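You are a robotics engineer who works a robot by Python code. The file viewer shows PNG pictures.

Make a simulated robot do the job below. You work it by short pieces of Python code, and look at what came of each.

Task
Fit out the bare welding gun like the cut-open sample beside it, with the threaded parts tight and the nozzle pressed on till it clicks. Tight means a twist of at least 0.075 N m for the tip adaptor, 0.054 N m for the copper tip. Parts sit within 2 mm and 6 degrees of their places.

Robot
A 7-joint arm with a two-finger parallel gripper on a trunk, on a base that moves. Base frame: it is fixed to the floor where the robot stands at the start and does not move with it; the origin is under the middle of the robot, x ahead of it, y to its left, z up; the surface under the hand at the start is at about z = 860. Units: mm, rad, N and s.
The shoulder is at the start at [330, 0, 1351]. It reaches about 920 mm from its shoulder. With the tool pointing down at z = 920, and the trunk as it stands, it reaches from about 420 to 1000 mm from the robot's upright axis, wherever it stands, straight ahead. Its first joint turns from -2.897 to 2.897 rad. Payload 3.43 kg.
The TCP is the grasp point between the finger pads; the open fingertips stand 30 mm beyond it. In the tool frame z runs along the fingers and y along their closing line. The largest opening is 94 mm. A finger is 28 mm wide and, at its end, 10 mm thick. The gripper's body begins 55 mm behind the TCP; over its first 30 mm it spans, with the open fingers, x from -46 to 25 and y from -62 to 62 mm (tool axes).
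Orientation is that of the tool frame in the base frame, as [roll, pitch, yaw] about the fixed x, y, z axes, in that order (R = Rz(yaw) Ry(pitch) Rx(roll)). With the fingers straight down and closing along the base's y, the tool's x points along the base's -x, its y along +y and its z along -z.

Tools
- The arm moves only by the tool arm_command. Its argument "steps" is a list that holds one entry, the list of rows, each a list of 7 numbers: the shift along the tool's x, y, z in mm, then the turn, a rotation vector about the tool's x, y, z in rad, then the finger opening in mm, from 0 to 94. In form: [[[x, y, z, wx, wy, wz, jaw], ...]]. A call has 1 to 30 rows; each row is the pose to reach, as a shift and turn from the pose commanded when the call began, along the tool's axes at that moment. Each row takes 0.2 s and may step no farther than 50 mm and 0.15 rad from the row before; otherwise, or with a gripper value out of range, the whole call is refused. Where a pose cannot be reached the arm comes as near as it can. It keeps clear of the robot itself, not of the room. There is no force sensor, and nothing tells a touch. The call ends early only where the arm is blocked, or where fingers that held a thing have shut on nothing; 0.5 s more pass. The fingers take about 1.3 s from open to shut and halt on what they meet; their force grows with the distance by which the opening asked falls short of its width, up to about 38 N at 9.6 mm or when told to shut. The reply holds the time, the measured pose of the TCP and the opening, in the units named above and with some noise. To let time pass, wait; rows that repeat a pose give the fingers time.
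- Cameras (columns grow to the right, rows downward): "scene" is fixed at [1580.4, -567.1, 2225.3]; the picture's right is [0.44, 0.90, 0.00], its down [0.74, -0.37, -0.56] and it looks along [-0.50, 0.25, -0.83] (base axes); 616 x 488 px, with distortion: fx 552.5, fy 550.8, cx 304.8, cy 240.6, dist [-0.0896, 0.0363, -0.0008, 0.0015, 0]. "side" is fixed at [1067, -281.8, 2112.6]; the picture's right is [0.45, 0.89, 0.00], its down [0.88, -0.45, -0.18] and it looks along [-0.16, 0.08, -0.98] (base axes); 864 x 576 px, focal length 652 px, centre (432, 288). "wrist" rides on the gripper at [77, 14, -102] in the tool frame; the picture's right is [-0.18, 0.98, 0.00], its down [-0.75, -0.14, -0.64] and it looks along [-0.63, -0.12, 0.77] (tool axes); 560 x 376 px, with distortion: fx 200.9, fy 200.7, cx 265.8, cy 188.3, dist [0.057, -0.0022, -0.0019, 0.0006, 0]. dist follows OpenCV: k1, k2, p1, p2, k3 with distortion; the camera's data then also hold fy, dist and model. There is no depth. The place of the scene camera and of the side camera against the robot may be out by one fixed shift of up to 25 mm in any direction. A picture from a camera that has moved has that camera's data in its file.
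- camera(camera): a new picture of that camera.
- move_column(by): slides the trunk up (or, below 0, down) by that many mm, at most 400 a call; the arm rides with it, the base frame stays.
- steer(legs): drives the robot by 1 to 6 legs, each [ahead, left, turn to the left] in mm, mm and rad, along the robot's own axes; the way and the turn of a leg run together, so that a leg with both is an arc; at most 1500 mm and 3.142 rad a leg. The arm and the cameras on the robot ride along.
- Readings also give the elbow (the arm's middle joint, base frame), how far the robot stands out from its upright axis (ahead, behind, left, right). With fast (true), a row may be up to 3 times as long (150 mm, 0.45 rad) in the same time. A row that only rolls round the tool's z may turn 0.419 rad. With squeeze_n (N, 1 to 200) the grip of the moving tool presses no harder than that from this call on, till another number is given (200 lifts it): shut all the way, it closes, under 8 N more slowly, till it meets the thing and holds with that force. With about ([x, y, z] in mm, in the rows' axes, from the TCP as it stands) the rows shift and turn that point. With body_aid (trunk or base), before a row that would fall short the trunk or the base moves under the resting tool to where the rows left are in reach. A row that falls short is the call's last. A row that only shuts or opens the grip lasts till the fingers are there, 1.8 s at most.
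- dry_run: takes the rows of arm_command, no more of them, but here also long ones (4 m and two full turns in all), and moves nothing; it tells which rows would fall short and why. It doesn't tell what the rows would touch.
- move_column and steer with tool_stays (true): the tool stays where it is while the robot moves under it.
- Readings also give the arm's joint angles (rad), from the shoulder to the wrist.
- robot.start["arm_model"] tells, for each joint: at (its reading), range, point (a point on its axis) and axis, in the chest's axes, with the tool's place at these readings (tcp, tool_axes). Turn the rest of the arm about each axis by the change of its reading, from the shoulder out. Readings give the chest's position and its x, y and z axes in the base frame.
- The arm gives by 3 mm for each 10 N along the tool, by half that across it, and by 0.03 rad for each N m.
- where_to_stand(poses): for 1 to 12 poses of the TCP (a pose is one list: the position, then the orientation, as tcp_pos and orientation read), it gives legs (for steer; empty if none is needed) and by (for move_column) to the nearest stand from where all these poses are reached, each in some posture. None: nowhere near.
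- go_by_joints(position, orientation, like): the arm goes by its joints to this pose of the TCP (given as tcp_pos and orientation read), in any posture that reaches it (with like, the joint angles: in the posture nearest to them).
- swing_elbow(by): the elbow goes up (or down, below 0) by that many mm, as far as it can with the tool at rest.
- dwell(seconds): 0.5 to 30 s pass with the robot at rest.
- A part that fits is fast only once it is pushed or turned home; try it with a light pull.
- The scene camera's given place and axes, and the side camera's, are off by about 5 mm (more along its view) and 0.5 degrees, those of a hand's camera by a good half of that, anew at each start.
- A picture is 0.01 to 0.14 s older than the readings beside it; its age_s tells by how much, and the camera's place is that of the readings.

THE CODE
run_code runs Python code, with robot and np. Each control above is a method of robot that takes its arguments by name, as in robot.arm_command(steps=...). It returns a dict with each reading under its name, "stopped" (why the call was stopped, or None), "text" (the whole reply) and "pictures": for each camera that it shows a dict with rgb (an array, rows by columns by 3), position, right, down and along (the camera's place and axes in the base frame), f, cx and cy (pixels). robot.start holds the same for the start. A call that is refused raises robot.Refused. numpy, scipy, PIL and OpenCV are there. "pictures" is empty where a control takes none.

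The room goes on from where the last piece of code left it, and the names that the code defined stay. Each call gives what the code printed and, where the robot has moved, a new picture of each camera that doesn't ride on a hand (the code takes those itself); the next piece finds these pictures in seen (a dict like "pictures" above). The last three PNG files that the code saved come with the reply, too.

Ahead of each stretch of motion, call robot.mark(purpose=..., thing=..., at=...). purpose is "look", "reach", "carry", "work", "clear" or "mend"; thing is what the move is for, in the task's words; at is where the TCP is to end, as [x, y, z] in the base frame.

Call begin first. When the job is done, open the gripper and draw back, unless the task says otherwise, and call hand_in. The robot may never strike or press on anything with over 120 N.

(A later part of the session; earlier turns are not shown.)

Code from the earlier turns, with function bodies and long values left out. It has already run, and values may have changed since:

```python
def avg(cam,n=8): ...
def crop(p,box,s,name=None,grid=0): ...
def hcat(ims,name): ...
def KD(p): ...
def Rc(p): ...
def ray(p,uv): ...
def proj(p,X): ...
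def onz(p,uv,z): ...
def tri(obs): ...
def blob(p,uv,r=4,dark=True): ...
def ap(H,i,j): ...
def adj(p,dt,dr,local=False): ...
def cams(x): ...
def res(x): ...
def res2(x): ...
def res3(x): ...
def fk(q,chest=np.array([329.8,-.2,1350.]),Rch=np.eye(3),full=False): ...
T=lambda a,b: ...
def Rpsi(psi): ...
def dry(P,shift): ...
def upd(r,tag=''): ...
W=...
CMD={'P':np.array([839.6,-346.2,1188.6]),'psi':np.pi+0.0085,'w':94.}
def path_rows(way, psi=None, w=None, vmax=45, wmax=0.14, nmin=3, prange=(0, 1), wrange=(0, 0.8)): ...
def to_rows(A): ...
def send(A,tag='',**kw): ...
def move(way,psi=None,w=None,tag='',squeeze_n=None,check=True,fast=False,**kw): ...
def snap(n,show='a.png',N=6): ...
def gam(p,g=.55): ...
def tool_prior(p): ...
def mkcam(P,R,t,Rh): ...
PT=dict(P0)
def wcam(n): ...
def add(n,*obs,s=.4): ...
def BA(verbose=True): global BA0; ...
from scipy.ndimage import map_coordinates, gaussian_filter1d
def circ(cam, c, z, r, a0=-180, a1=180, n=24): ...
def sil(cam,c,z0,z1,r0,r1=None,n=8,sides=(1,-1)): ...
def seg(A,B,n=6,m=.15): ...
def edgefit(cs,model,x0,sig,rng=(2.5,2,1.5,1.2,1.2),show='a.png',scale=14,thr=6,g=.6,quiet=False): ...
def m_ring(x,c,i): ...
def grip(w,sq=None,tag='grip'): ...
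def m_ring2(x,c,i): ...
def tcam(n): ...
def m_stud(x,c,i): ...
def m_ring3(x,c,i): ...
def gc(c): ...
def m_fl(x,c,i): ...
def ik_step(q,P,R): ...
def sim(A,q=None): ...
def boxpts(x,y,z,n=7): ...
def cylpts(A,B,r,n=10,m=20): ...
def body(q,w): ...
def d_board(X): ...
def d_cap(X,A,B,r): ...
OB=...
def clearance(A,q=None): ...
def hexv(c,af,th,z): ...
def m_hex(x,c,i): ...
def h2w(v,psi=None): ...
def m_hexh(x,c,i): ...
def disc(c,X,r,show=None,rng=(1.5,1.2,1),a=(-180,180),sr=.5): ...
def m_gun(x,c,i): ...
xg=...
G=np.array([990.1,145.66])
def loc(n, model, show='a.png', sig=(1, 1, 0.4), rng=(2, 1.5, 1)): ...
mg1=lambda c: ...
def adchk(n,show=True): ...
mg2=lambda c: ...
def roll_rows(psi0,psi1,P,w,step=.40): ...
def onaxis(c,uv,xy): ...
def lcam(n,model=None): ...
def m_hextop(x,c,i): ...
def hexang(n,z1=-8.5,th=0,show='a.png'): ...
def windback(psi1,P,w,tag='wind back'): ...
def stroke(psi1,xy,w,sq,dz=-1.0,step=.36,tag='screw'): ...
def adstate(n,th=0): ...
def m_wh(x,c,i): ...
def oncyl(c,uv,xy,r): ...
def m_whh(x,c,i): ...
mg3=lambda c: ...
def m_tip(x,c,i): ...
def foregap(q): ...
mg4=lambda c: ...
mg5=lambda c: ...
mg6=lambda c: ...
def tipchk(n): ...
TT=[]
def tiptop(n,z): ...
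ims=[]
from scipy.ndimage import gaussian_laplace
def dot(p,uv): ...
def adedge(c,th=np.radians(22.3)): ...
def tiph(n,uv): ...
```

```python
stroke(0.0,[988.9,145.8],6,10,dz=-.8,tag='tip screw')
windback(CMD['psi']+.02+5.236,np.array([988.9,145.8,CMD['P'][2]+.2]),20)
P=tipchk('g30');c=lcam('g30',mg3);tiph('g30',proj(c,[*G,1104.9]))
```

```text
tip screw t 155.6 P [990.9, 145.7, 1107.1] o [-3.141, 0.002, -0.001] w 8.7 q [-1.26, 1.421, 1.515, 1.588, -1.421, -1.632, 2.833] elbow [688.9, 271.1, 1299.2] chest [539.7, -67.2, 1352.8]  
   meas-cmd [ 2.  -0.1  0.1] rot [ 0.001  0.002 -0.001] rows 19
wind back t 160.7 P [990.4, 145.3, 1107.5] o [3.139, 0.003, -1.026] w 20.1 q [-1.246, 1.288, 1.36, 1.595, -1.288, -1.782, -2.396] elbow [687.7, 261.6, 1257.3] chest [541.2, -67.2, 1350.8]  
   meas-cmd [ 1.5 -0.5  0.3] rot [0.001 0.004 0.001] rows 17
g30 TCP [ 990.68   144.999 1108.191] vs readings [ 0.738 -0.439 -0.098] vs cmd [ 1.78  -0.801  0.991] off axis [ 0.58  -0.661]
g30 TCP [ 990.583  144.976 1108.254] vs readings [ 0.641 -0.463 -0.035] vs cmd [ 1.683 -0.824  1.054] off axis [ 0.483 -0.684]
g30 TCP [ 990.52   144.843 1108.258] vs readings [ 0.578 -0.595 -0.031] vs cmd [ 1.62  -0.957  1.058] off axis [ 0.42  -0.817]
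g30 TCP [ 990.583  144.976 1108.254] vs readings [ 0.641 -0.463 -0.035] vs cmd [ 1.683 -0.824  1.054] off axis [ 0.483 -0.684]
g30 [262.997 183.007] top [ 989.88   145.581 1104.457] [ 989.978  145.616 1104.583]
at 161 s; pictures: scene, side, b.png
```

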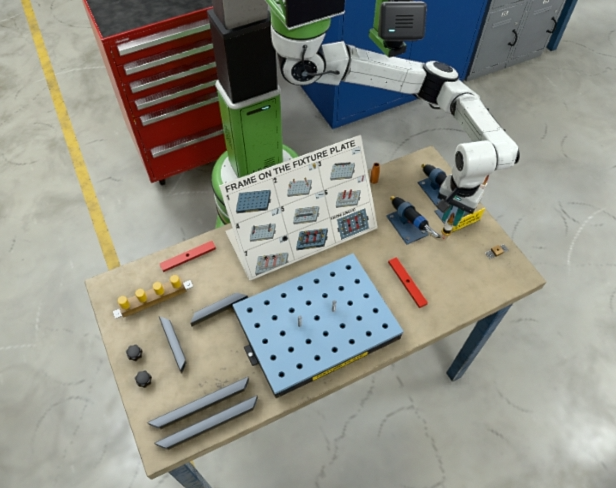

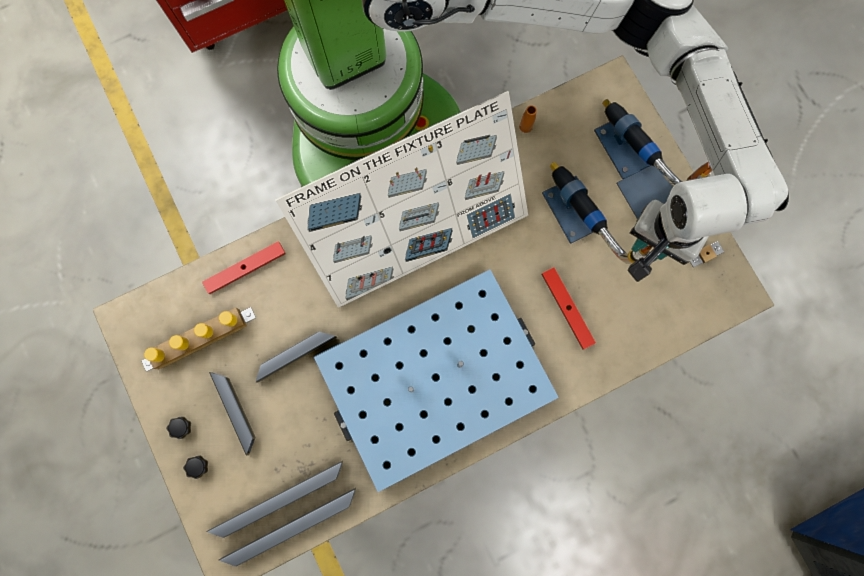

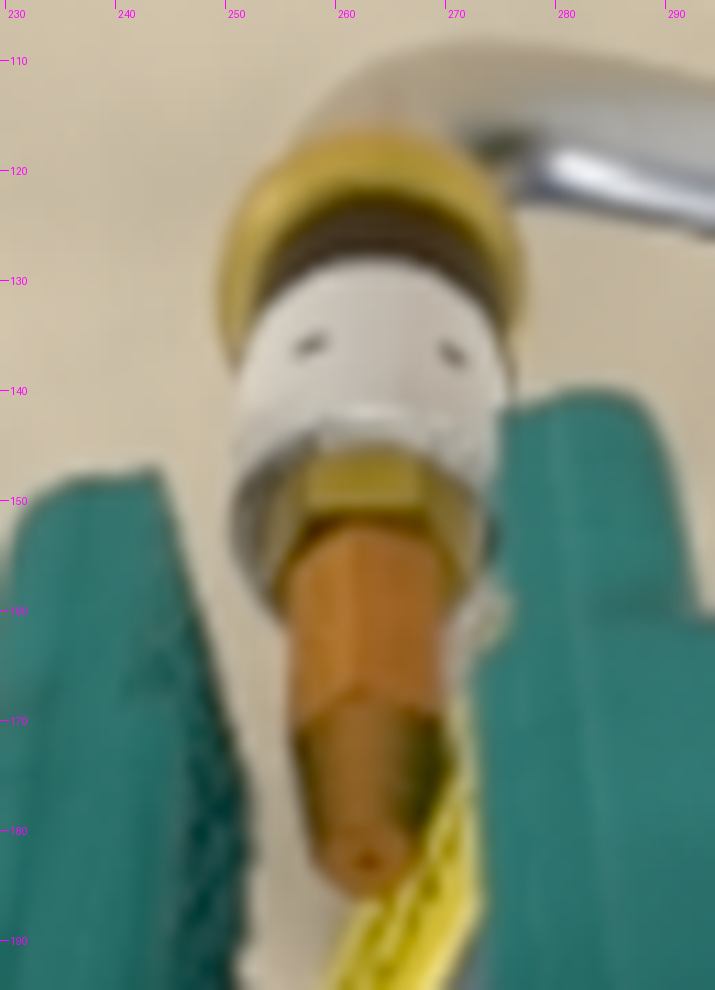

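```python
stroke(CMD['psi']-4.2,[988.8,145.8],3,18,dz=-.6,tag='tip home')
P=tipchk('g31')
send(roll_rows(CMD['psi'],CMD['psi']-.45,CMD['P'],3,.14),'tip tighten')
P=tipchk('g32')
def stretch(p,b,s):
    a=p['f32'];r=a[b[1]:b[3],b[0]:b[2]];o=np.clip(a/np.percentile(r[...,0],90),0,1)**.7*235
    return crop(o.astype(np.uint8),b,s,grid=5)
hcat([stretch(W[n],(250,138,274,188),18) for n in('g26','g31','g32')],'b.png')
```

```text
tip home t 165.4 P [991.2, 146.1, 1107.2] o [-3.14, 0.001, 1.055] w 10.0 q [-1.262, 1.422, 1.517, 1.587, -1.422, -1.628, 1.777] elbow [684.8, 270.5, 1300.1] chest [540.7, -67.0, 1352.2]  
   meas-cmd [2.4 0.3 0.6] rot [-0.     0.002 -0.001] rows 16
g31 TCP [ 990.589  146.468 1107.537] vs readings [-0.238 -0.334 -0.078] vs cmd [1.789 0.668 0.937] off axis [0.489 0.808]
tip tighten t 166.7 P [990.8, 145.6, 1107.1] o [3.14, -0.002, 0.604] w 9.2 q [-1.264, 1.426, 1.522, 1.59, -1.428, -1.621, 2.225] elbow [686.1, 271.1, 1300.8] chest [540.7, -67.0, 1352.2]  
   meas-cmd [ 2.  -0.2  0.5] rot [-0.    -0.003 -0.002] rows 5
g32 TCP [ 990.207  145.795 1107.343] vs readings [-0.475  0.278 -0.295] vs cmd [ 1.407 -0.005  0.743] off axis [0.107 0.135]
at 167 s; pictures: scene, side, b.png
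```

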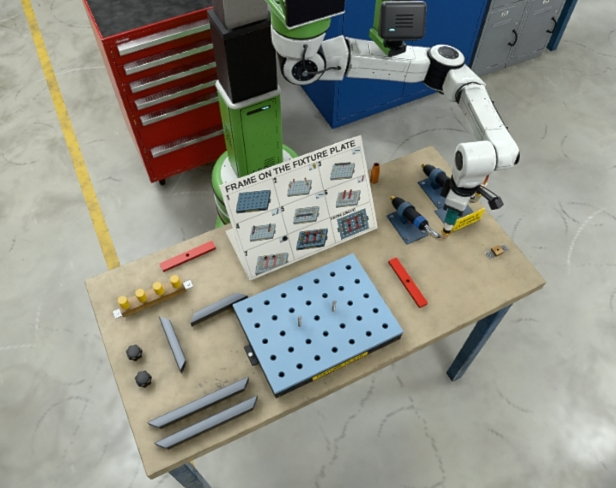

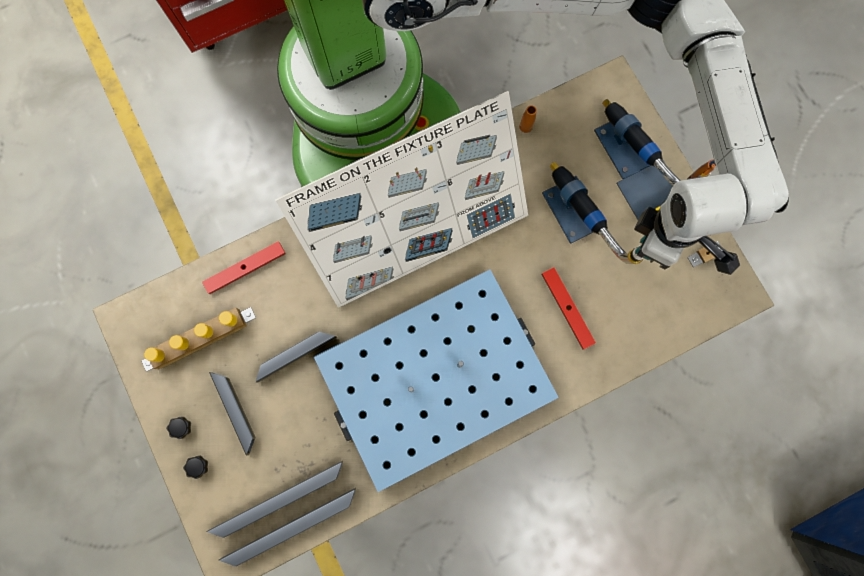

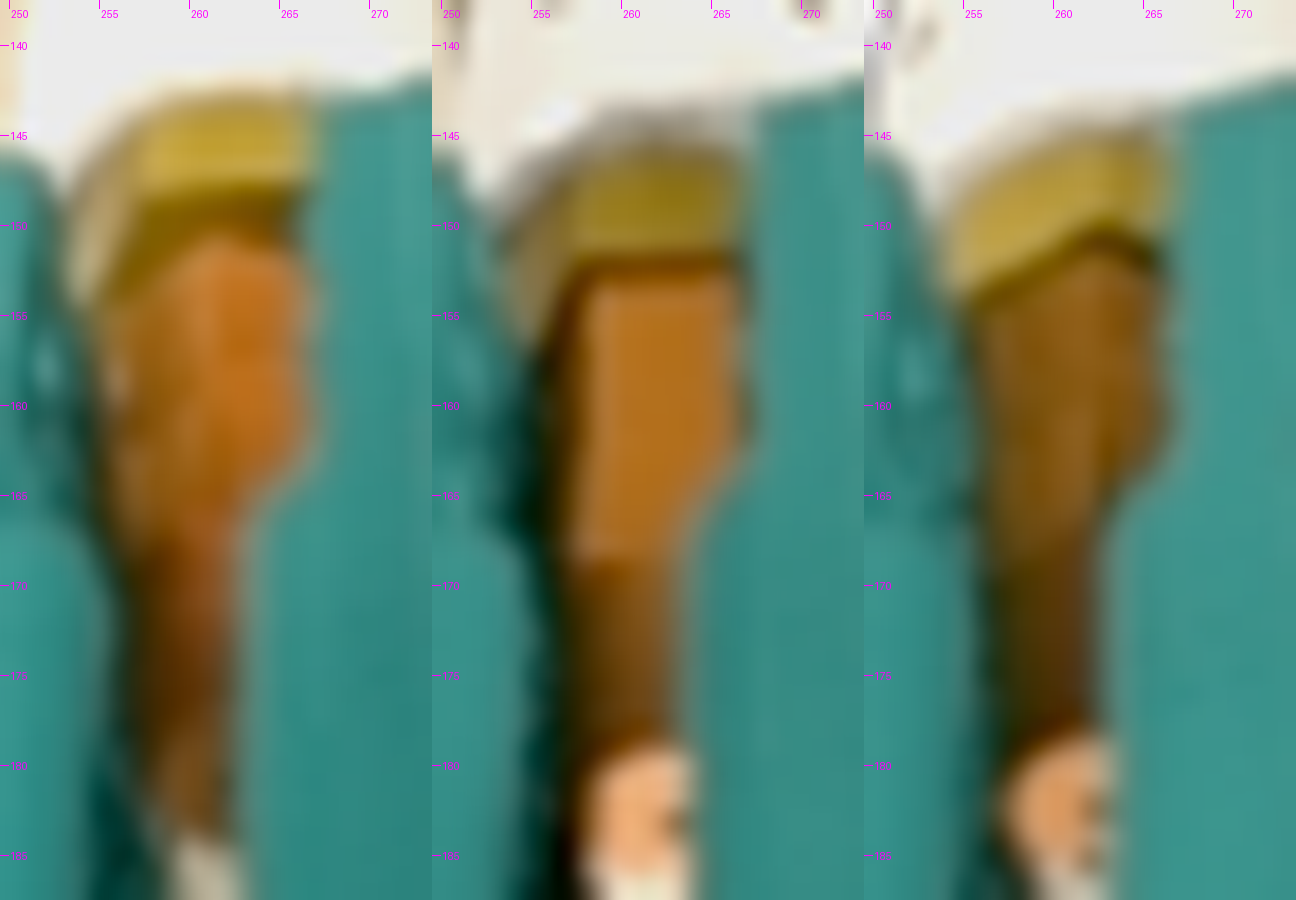

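```python
robot.mark(purpose='clear',thing='copper tip',at=[989,146,1150])
grip(44,7.5,'release')
P=tipchk('g33');c=lcam('g33',mg3);tiph('g33',proj(c,[*G,1104]))
OB['stud']=lambda X:d_cap(X,[990,145.6,990],[990,145.6,1098],8)
robot.mark(purpose='reach',thing='nozzle',at=[640,146,908])
way=[[*CMD['P'][:2],1150],[*CMD['P'][:2],1165],[830,150,1130],[640,150,1050],[639,146,985]]
clearance(path_rows(way,psi=.1,prange=(.2,.9)))
move(way,psi=.1,prange=(.2,.9),tag='over nozzle')
p=snap('n1','a.png');print(tool_prior(p)[0])
```

```text
release t 167.7 P [991.1, 145.8, 1106.7] o [3.14, -0.002, 0.604] w 44.2 q [-1.262, 1.426, 1.522, 1.59, -1.426, -1.621, 2.225] elbow [686.1, 271.1, 1300.8] chest [540.8, -67.0, 1352.2]  
   meas-cmd [2.3 0.  0.1] rot [-0.    -0.003 -0.002] rows 1
g33 TCP [ 990.43   145.914 1106.8  ] vs readings [-0.495  0.2   -0.393] vs cmd [1.63  0.114 0.2  ] off axis [0.33  0.254]
g33 TCP [ 990.343  145.713 1106.973] vs readings [-0.582 -0.    -0.22 ] vs cmd [ 1.543 -0.087  0.373] off axis [0.243 0.053]
g33 TCP [ 992.291  145.127 1107.186] vs readings [ 1.365 -0.586 -0.008] vs cmd [ 3.491 -0.673  0.586] off axis [ 2.191 -0.533]
g33 TCP [ 990.343  145.713 1106.973] vs readings [-0.582 -0.    -0.22 ] vs cmd [ 1.543 -0.087  0.373] off axis [0.243 0.053]
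g33 [262.983 183.403] top [ 990.766  144.1   1102.661] [ 990.254  145.299 1104.414]
15 rows; end q [-2.322  1.327  2.009  2.363 -1.086 -1.453  2.925] elbow [ 320.178  214.968 1245.89 ] qmin [-2.322  1.327  1.459  1.595 -1.504 -1.692  2.203] qmax [-1.26   1.491  2.009  2.399 -1.086 -1.453  2.925]
[(('stud', 'fing'), (-6.8, 0)), (('noz', 'fing'), (10.2, 14)), (('board', 'body'), (33.0, 10))]
over nozzle t 171.0 P [639.5, 145.6, 985.1] o [3.141, 0.003, 0.102] w 44.2 q [-2.246, 1.436, 2.063, 2.36, -1.117, -1.333, 2.845] elbow [336.3, 236.5, 1285.3] chest [541.0, -68.1, 1350.8]  
   meas-cmd [ 0.5 -0.4  0.1] rot [-0.001  0.003  0.002] rows 15
[639.603 146.386 984.925]
at 171 s; pictures: scene, side, b.png, a.png
```

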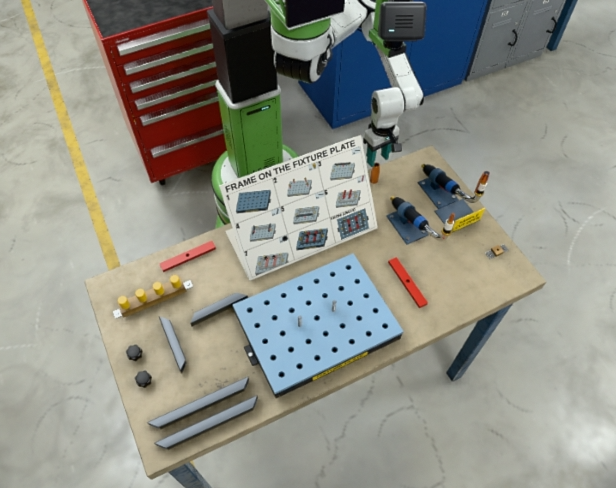

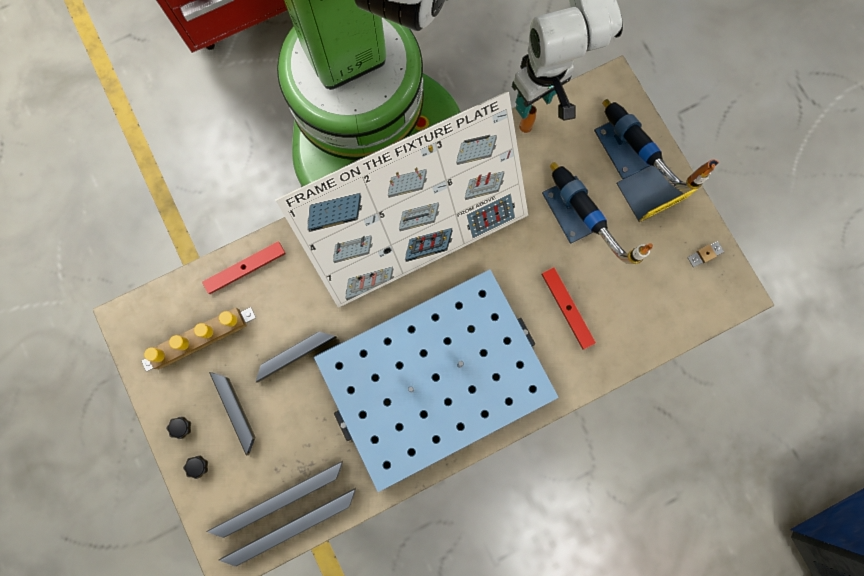

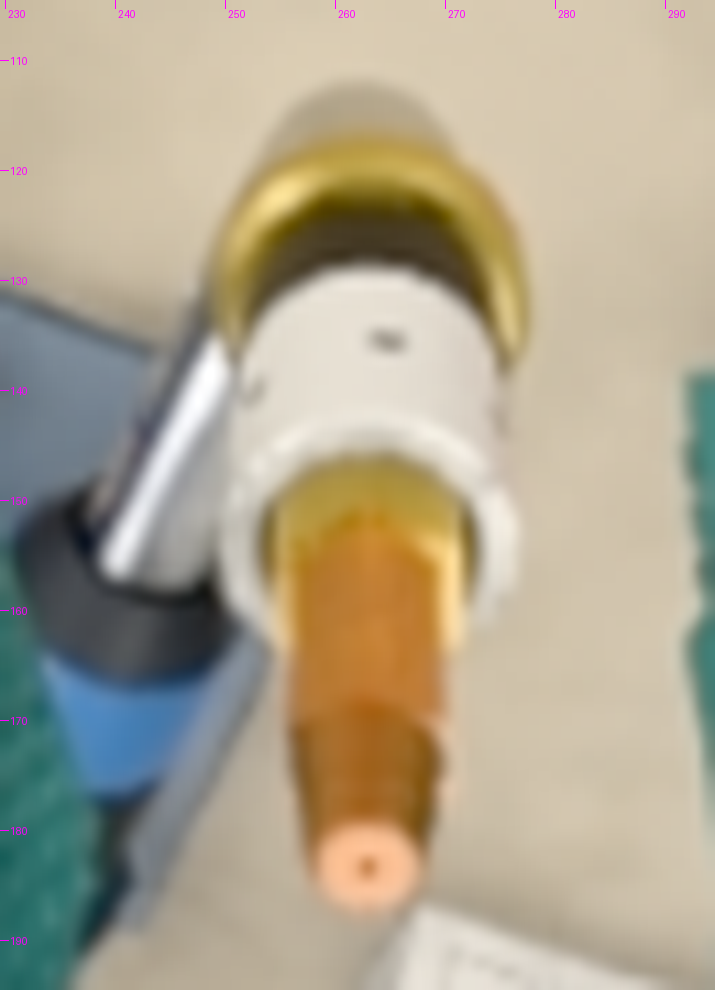

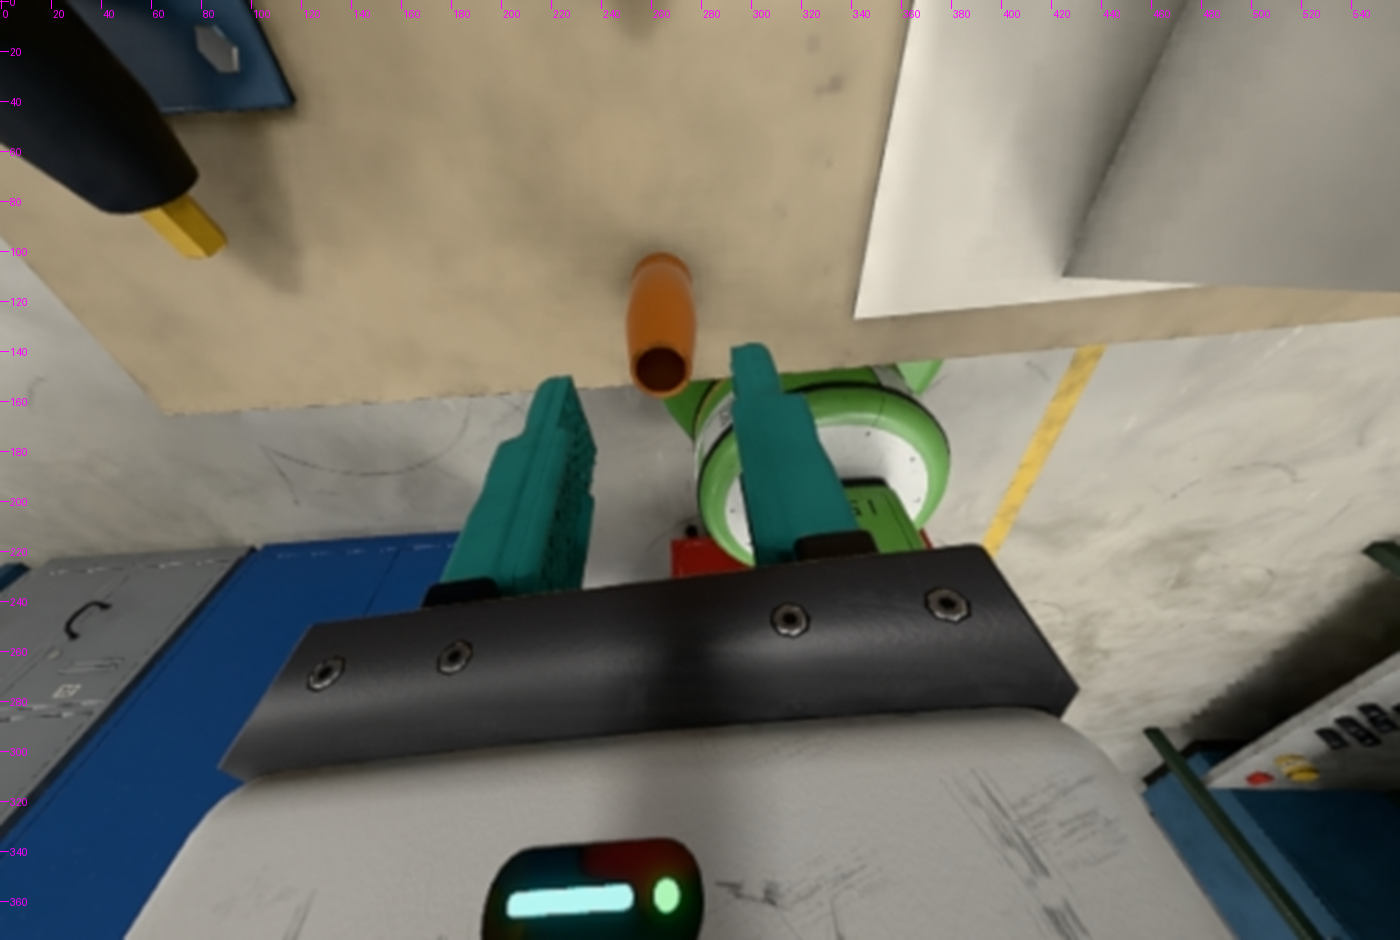

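```python
def m_noz(x,c,i):
    cx,cy,z0,z1,rb,ro,ri,rc,zc=x
    return np.concatenate([circ(c,x,z1,ri),circ(c,x,z1,ro,110,250,12),circ(c,x,z0,rb,-60,60,14),sil(c,x,z0+14,z0+42,rc),sil(c,x,zc+8,z1-4,rc+(ro-rc)*8/(z1-zc),rc+(ro-rc)*(z1-4-zc)/(z1-zc),n=5)][:5 if i else 4])
xn=edgefit([wcam('n1'),wcam('ad1'),wcam('ad2')],m_noz,[*PT['noz'][:2],860,PT['noz'][2],13.2,10,8,13,910],[2,2,.5,2,1,1,1,1,3],rng=(2.5,2,1.5,1.2),thr=3,scale=6)
xn1=edgefit([wcam('n1')],m_noz,xn,[2,2,.05,.05,.05,.05,.05,.05,.05],rng=(1.5,1.2),thr=3,show=None)
clearance(path_rows([[639,146,907]],psi=.25,w=38,vmax=10))
# the sample's nozzle top
c=wcam('g10');xsn=edgefit([c,wcam('g4')],lambda x,c,i:circ(c,PT['samp'],x[0],xn[5],*((130,230) if i==0 else (-170,-70)),14),[1105],[2],rng=(2,1.5,1),show='b.png')
```

```text
fit [640.448 145.725 860.343 937.411  13.238   8.243   8.275  13.042 924.857] sd [0.061 0.041 0.338 0.063 0.114 0.046 0.023 0.054 0.813] rms px 0.34 used [(65, 66), (70, 76), (68, 76)]
fit [640.526 145.528 860.35  937.39   13.21    8.218   8.237  12.991 924.857] sd [0.058 0.048 0.05  0.055 0.051 0.048 0.04  0.065 0.05 ] rms px 0.24 used [(66, 66)]
12 rows; end q [-2.267  1.291  2.202  2.218 -0.944 -1.281  2.762] elbow [ 337.052  219.984 1227.09 ] qmin [-2.267  1.291  2.068  2.218 -1.112 -1.331  2.762] qmax [-2.249  1.435  2.202  2.358 -0.944 -1.281  2.845]
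[(('noz', 'fing'), (-10.2, 4)), (('noz', 'body'), (17.1, 11)), (('noz', 'box'), (27.1, 11)), (('board', 'body'), (35.5, 0))]
fit [1106.406] sd [0.049] rms px 0.25 used [(13, 14), (12, 14)]
at 171 s; pictures: a.png, b.png
```

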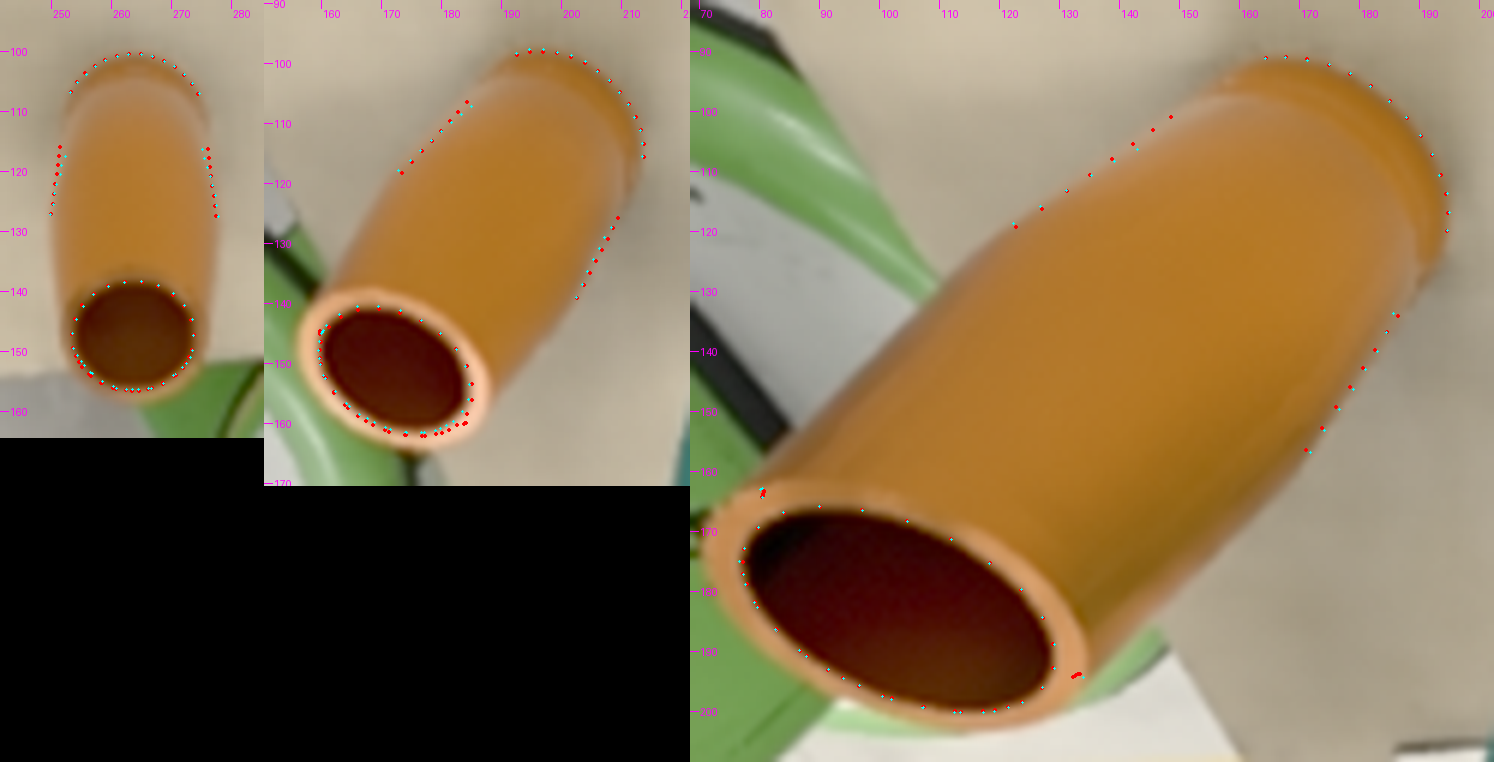

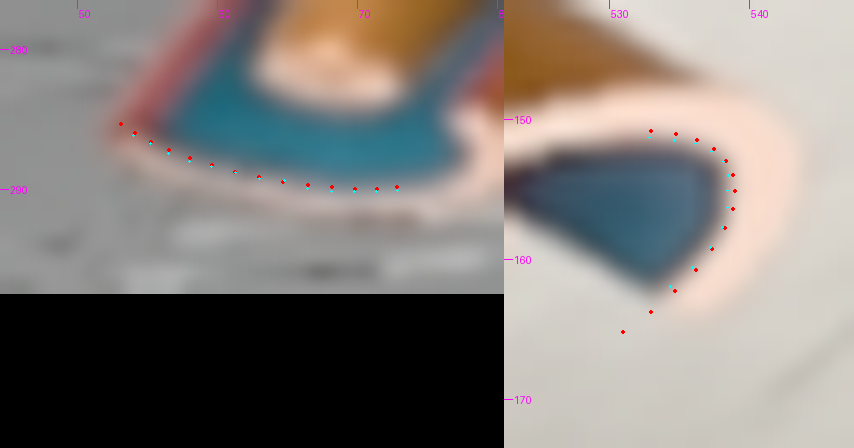

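```python
move([[639.9,145.2,965],[639.9,145.2,907]],psi=.2,w=39,wrange=(0,.01),vmax=22,tag='at nozzle')
p=snap('n2',None);Pz=tool_prior(p)[0];print(Pz)
def m_nh(x,c,i):
    cx,cy,z0,tx,ty=x;top=[cx+tx,cy+ty]
    return np.concatenate([circ(c,top,z0+77.1,8.25,-180,180,24),circ(c,x,z0,13.22,-55,60,16)])
xh=edgefit([tcam('n2')],m_nh,[0,0,860.3-Pz[2],0,0],[3,3,.4,.3,.3],rng=(3,2,1.5,1.2),thr=3,scale=10)
```

```text
at nozzle t 172.7 P [642.4, 146.4, 905.5] o [-3.141, 0.002, 0.2] w 40.3 q [-2.244, 1.3, 2.206, 2.213, -0.948, -1.271, 2.791] elbow [342.7, 224.0, 1232.1] chest [540.9, -68.1, 1350.9]  
   meas-cmd [ 2.5  1.2 -1.5] rot [ 0.     0.002 -0.   ] rows 6
[642.337 146.675 906.215]
fit [ -1.134  -0.344 -46.879  -0.067   0.   ] sd [0.149 0.1   0.288 0.192 0.11 ] rms px 0.2 used [(38, 40)]
at 173 s; pictures: scene, side, a.png
```

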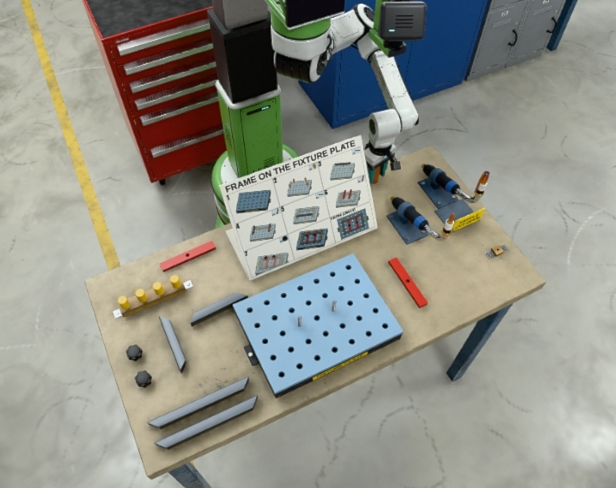

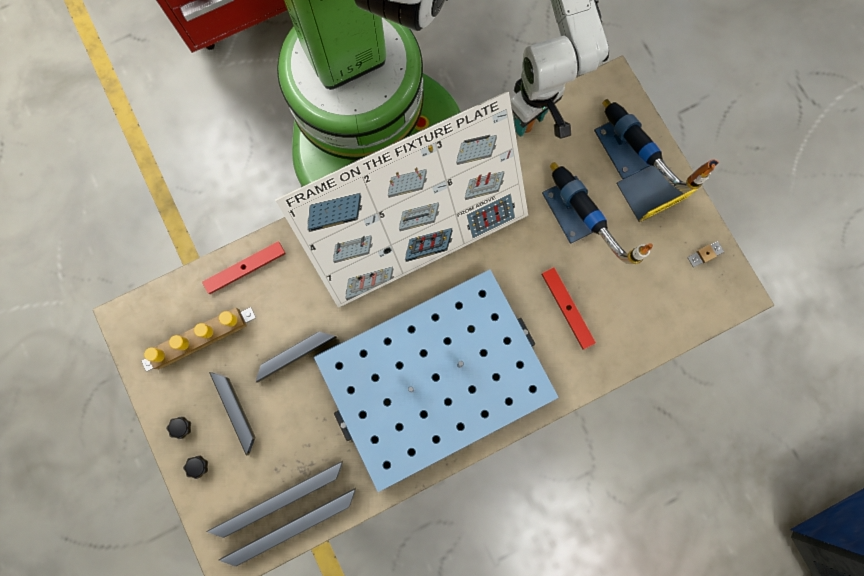

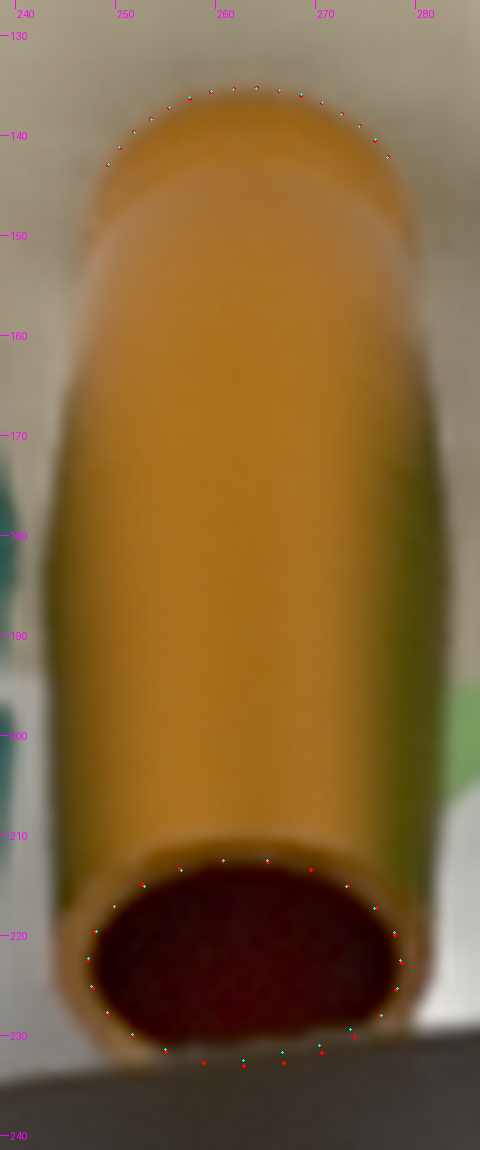

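```python
P=CMD['P']+h2w([-1.0,-.3])
send(np.array([[*P,CMD['psi'],34],[*P,CMD['psi'],22]]),'grip nozzle',squeeze_n=7.5)
p=snap('n3',None);Pz=tool_prior(p)[0];print(Pz)
def m_nh(x,c,i):
    cx,cy,z0,tx,ty=x;top=[cx+tx,cy+ty]
    return np.concatenate([circ(c,top,z0+77.1,8.25,-70,120,24),circ(c,x,z0,13.22,-55,60,16)])
xh=edgefit([tcam('n3')],m_nh,[0,0,-46.6,0,0],[3,3,.3,1,.5],rng=(3,2,1.5,1.2),thr=3,scale=10)
```

```text
grip nozzle t 174.7 P [640.4, 145.1, 907.0] o [-3.141, 0.002, 0.202] w 27.3 q [-2.248, 1.302, 2.21, 2.217, -0.948, -1.269, 2.791] elbow [340.1, 224.1, 1228.6] chest [540.9, -68.1, 1350.9]  
   meas-cmd [1.42  0.393 0.   ] rot [0.    0.002 0.002] rows 2
[640.621 145.038 907.18 ]
fit [  0.483  -0.161 -46.608   0.065  -0.134] sd [0.129 0.103 0.255 0.165 0.116] rms px 0.08 used [(40, 40)]
at 175 s; pictures: scene, side, a.png
```

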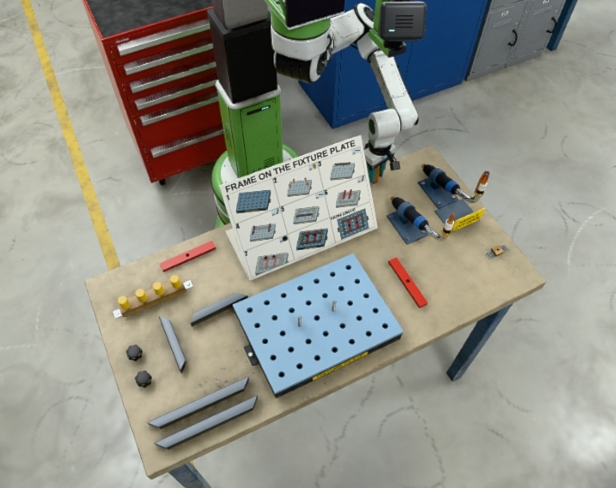

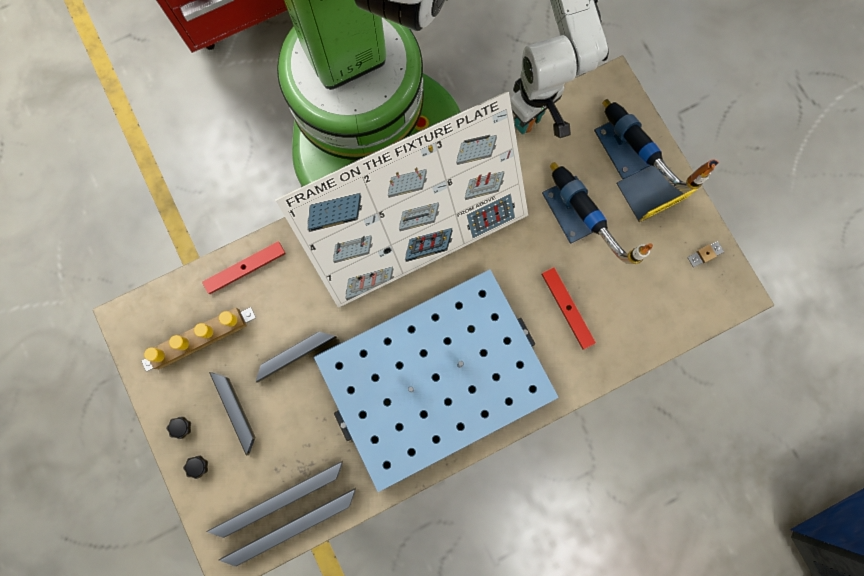

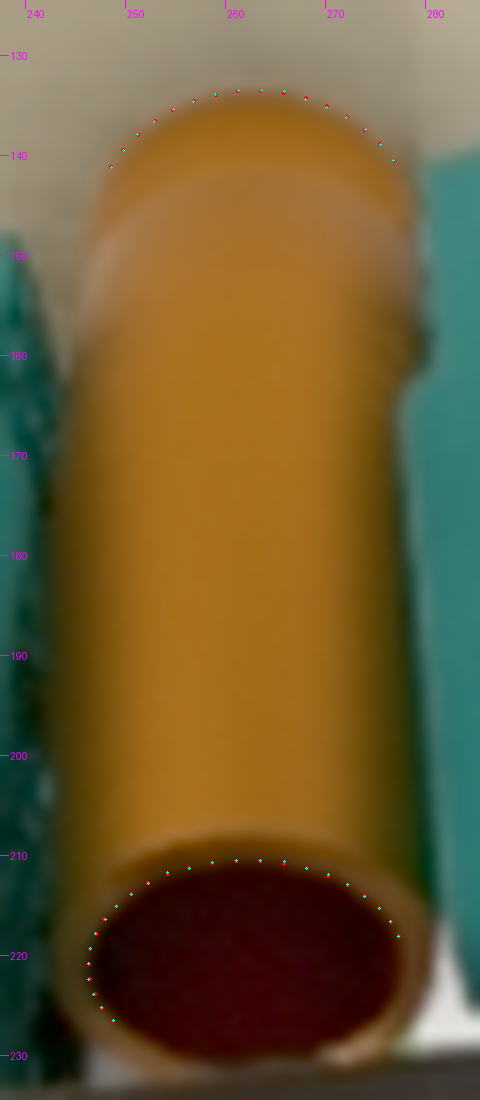

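```python
robot.mark(purpose='carry',thing='nozzle',at=[990,145.6,1080])
tgt=np.array([988.75,145.6,0])-h2w(xh[:2],.1)
way=[[*CMD['P'][:2],990],[720,152,1090],[880,150,1190],[*tgt[:2],1190],[*tgt[:2],1162]]
clearance(path_rows(way,psi=.1,prange=(.4,.9)))
move(way,psi=.1,prange=(.4,.9),tag='nozzle over gun',squeeze_n=12)
p=snap('g34',None);crop(gam(p,.7),(225,85,305,240),7,'b.png',grid=10)
xh=edgefit([tcam('g34')],m_nh,xh,[3,3,.1,1,.5],rng=(2,1.5,1.2),thr=3,show=None)
P=loc('g34',mg6)
```

```text
17 rows; end q [-1.265  1.584  1.542  1.599 -1.585 -1.6    2.715] elbow [ 685.478  276.844 1356.854] qmin [-2.253  1.311  1.495  1.599 -1.633 -1.635  2.57 ] qmax [-1.265  1.618  2.204  2.367 -0.953 -1.271  2.791]
[(('noz', 'fing'), (-12.0, 2)), (('noz', 'body'), (21.3, 0)), (('stud', 'fing'), (26.0, 16)), (('noz', 'box'), (30.5, 0)), (('board', 'body'), (31.2, 4))]
nozzle over gun t 178.9 P [989.2, 146.2, 1162.5] o [3.135, -0.001, 0.097] w 27.2 q [-1.25, 1.429, 1.363, 1.597, -1.436, -1.777, 2.733] elbow [688.8, 272.8, 1301.6] chest [539.4, -66.6, 1349.3]  
   meas-cmd [0.947 0.488 0.5  ] rot [-0.006 -0.002 -0.003] rows 17
fit [  0.616  -0.193 -46.609  -0.038  -0.128] sd [0.111 0.109 0.099 0.134 0.128] rms px 0.17 used [(38, 40)]
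g34 TCP [ 989.018  146.516 1162.456] vs readings [ 0.121  0.701 -0.013] vs cmd [0.765 0.804 0.456] off axis [-1.082  0.856]
at 179 s; pictures: scene, side, b.png, a.png
```

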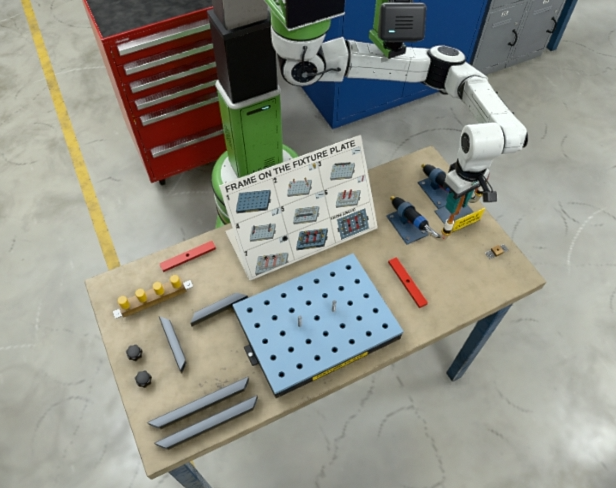

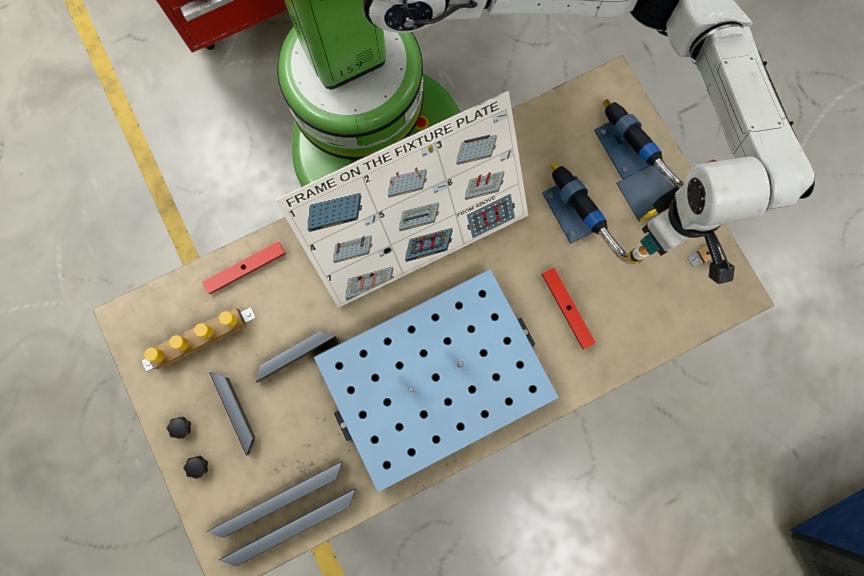

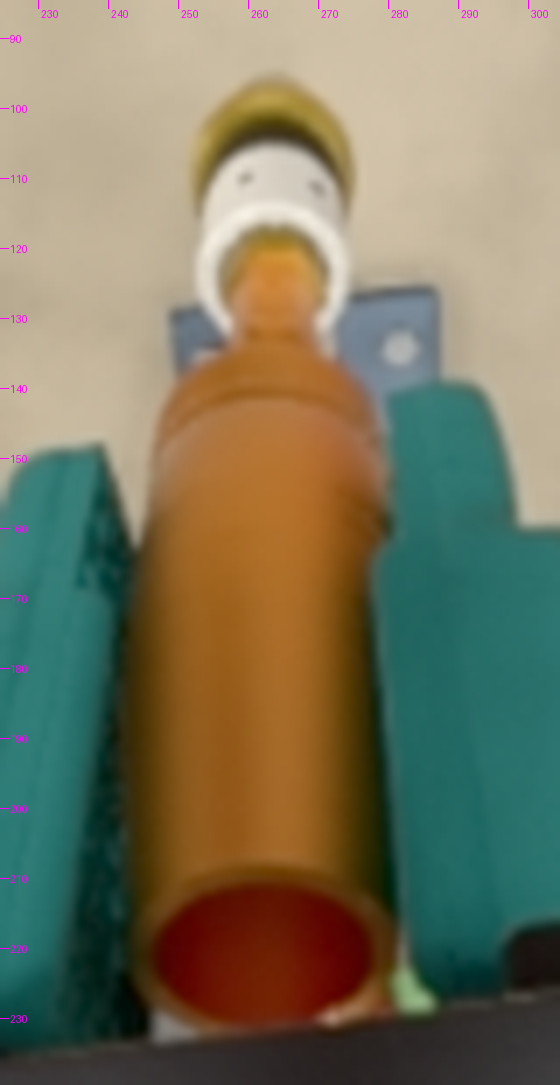

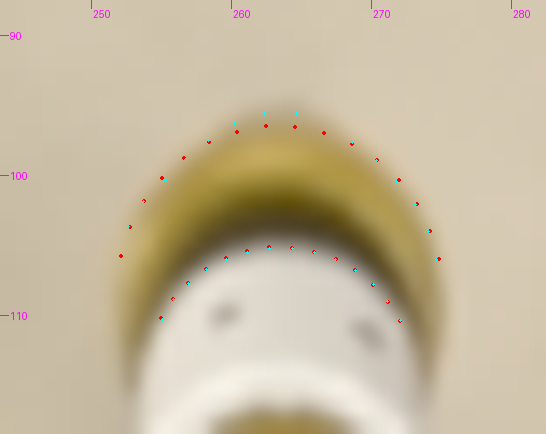

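```python
xy=CMD['P'][:2]+[.1,-.3]
move([[*xy,1140],[*xy,1115.8]],vmax=11,tag='nozzle low')
def nozchk(n,model=mg6,sz=.1):
    global xh
    p=snap(n,None);crop(gam(p,.7),(225,95,305,240),7,'b.png',grid=10)
    xh=edgefit([tcam(n)],m_nh,xh,[3,3,sz,1,.5],rng=(2,1.5,1.2),thr=3,show=None)
    P=loc(n,model,None);R=tool_prior(p)[1];b=P+R@Rpsi(0).T@xh[:3];print('nozzle bottom',b,'off',b[:2]-G);return b
b=nozchk('g35')
```

```text
nozzle low t 180.6 P [988.1, 144.7, 1115.5] o [3.135, -0.001, 0.097] w 27.2 q [-1.262, 1.401, 1.47, 1.595, -1.408, -1.672, 2.735] elbow [685.6, 274.0, 1292.6] chest [540.1, -66.4, 1351.4]  
   meas-cmd [-0.253 -0.712 -0.3  ] rot [-0.006 -0.002 -0.003] rows 7
fit [  0.382  -0.155 -46.614   0.176  -0.159] sd [0.083 0.116 0.098 0.104 0.125] rms px 0.1 used [(39, 40)]
g35 TCP [ 989.163  145.279 1115.288] vs readings [ 0.707 -0.035 -0.162] vs cmd [ 0.81  -0.133 -0.512] off axis [-0.937 -0.381]
nozzle bottom [ 989.533  144.867 1068.675] off [-0.567 -0.793]
at 181 s; pictures: scene, side, b.png
```

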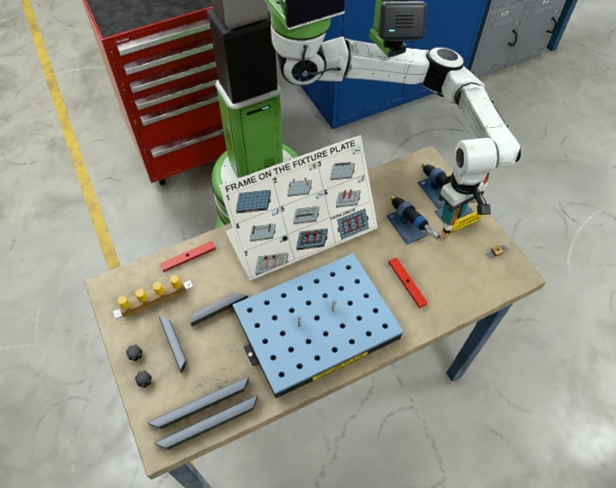

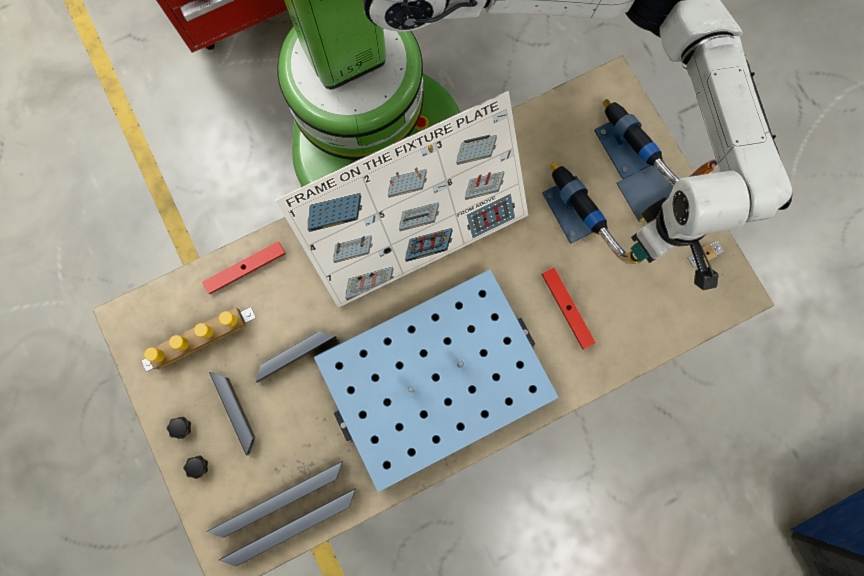

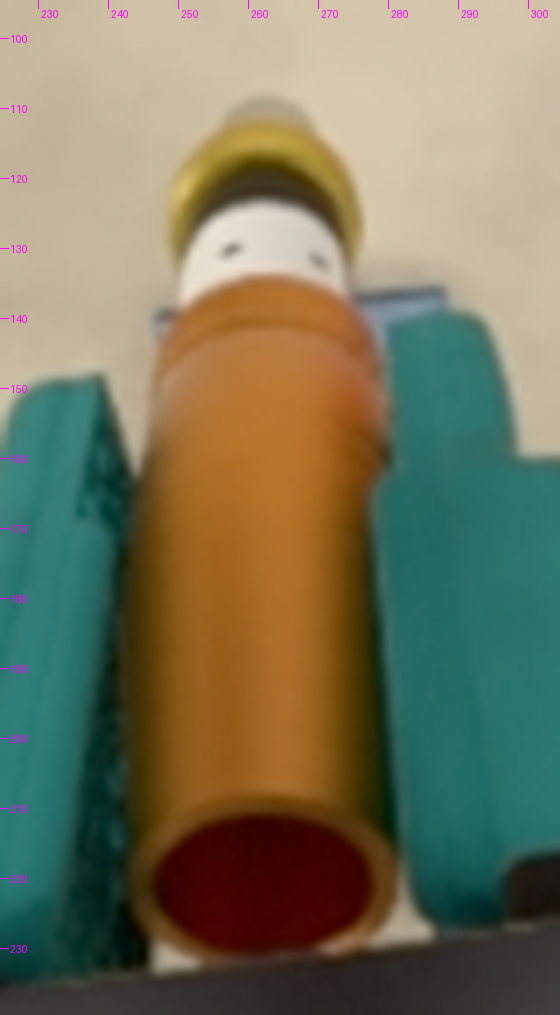

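```python
xy=CMD['P'][:2]+[.5,.65]
def down(zs,xy=None,tag='down',w=None,**kw):
    xy=CMD['P'][:2].copy() if xy is None else xy
    return send(np.array([[*xy,z,CMD['psi'],CMD['w'] if w is None else w] for z in zs]),tag,**kw)
down((1115.6,1114.6,1113.2,1111.5,1109.5),xy)
b=nozchk('g36')
if b[2]<1064.2 and abs(xh[0])<1:
    xy=CMD['P'][:2]-.7*(b[:2]-G)
    down((1107.5,1103.5,1099,1094.5,1091.5),xy)
    b=nozchk('g37',mg3)
```

```text
down t 181.9 P [990.1, 145.4, 1109.3] o [3.135, -0.001, 0.097] w 27.2 q [-1.262, 1.393, 1.477, 1.59, -1.398, -1.665, 2.74] elbow [685.8, 273.0, 1290.6] chest [540.1, -66.5, 1351.4]  
   meas-cmd [ 1.247 -0.662 -0.2  ] rot [-0.006 -0.002 -0.003] rows 5
fit [  0.488   0.068 -46.612   0.068  -0.372] sd [0.09  0.127 0.098 0.11  0.136] rms px 0.17 used [(39, 40)]
g36 TCP [ 990.182  145.791 1109.007] vs readings [ 0.246  0.274 -0.173] vs cmd [ 1.329 -0.271 -0.493] off axis [0.082 0.131]
nozzle bottom [ 990.663  145.649 1062.395] off [ 0.563 -0.011]
down t 183.2 P [989.8, 146.3, 1092.2] o [3.135, -0.001, 0.097] w 27.2 q [-1.264, 1.368, 1.494, 1.585, -1.374, -1.648, 2.747] elbow [681.4, 270.0, 1280.1] chest [540.1, -66.6, 1351.5]  
   meas-cmd [1.341 0.23  0.7  ] rot [-0.006 -0.002 -0.003] rows 5
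fit [  0.836  -0.149 -46.606  -0.252  -0.165] sd [0.091 0.159 0.099 0.111 0.166] rms px 0.19 used [(37, 40)]
g37 TCP [ 989.973  145.848 1092.779] vs readings [ 0.224 -1.102  0.059] vs cmd [ 1.514 -0.221  1.279] off axis [-0.127  0.188]
nozzle bottom [ 990.833  145.513 1046.174] off [ 0.733 -0.147]
at 183 s; pictures: scene, side, b.png
```

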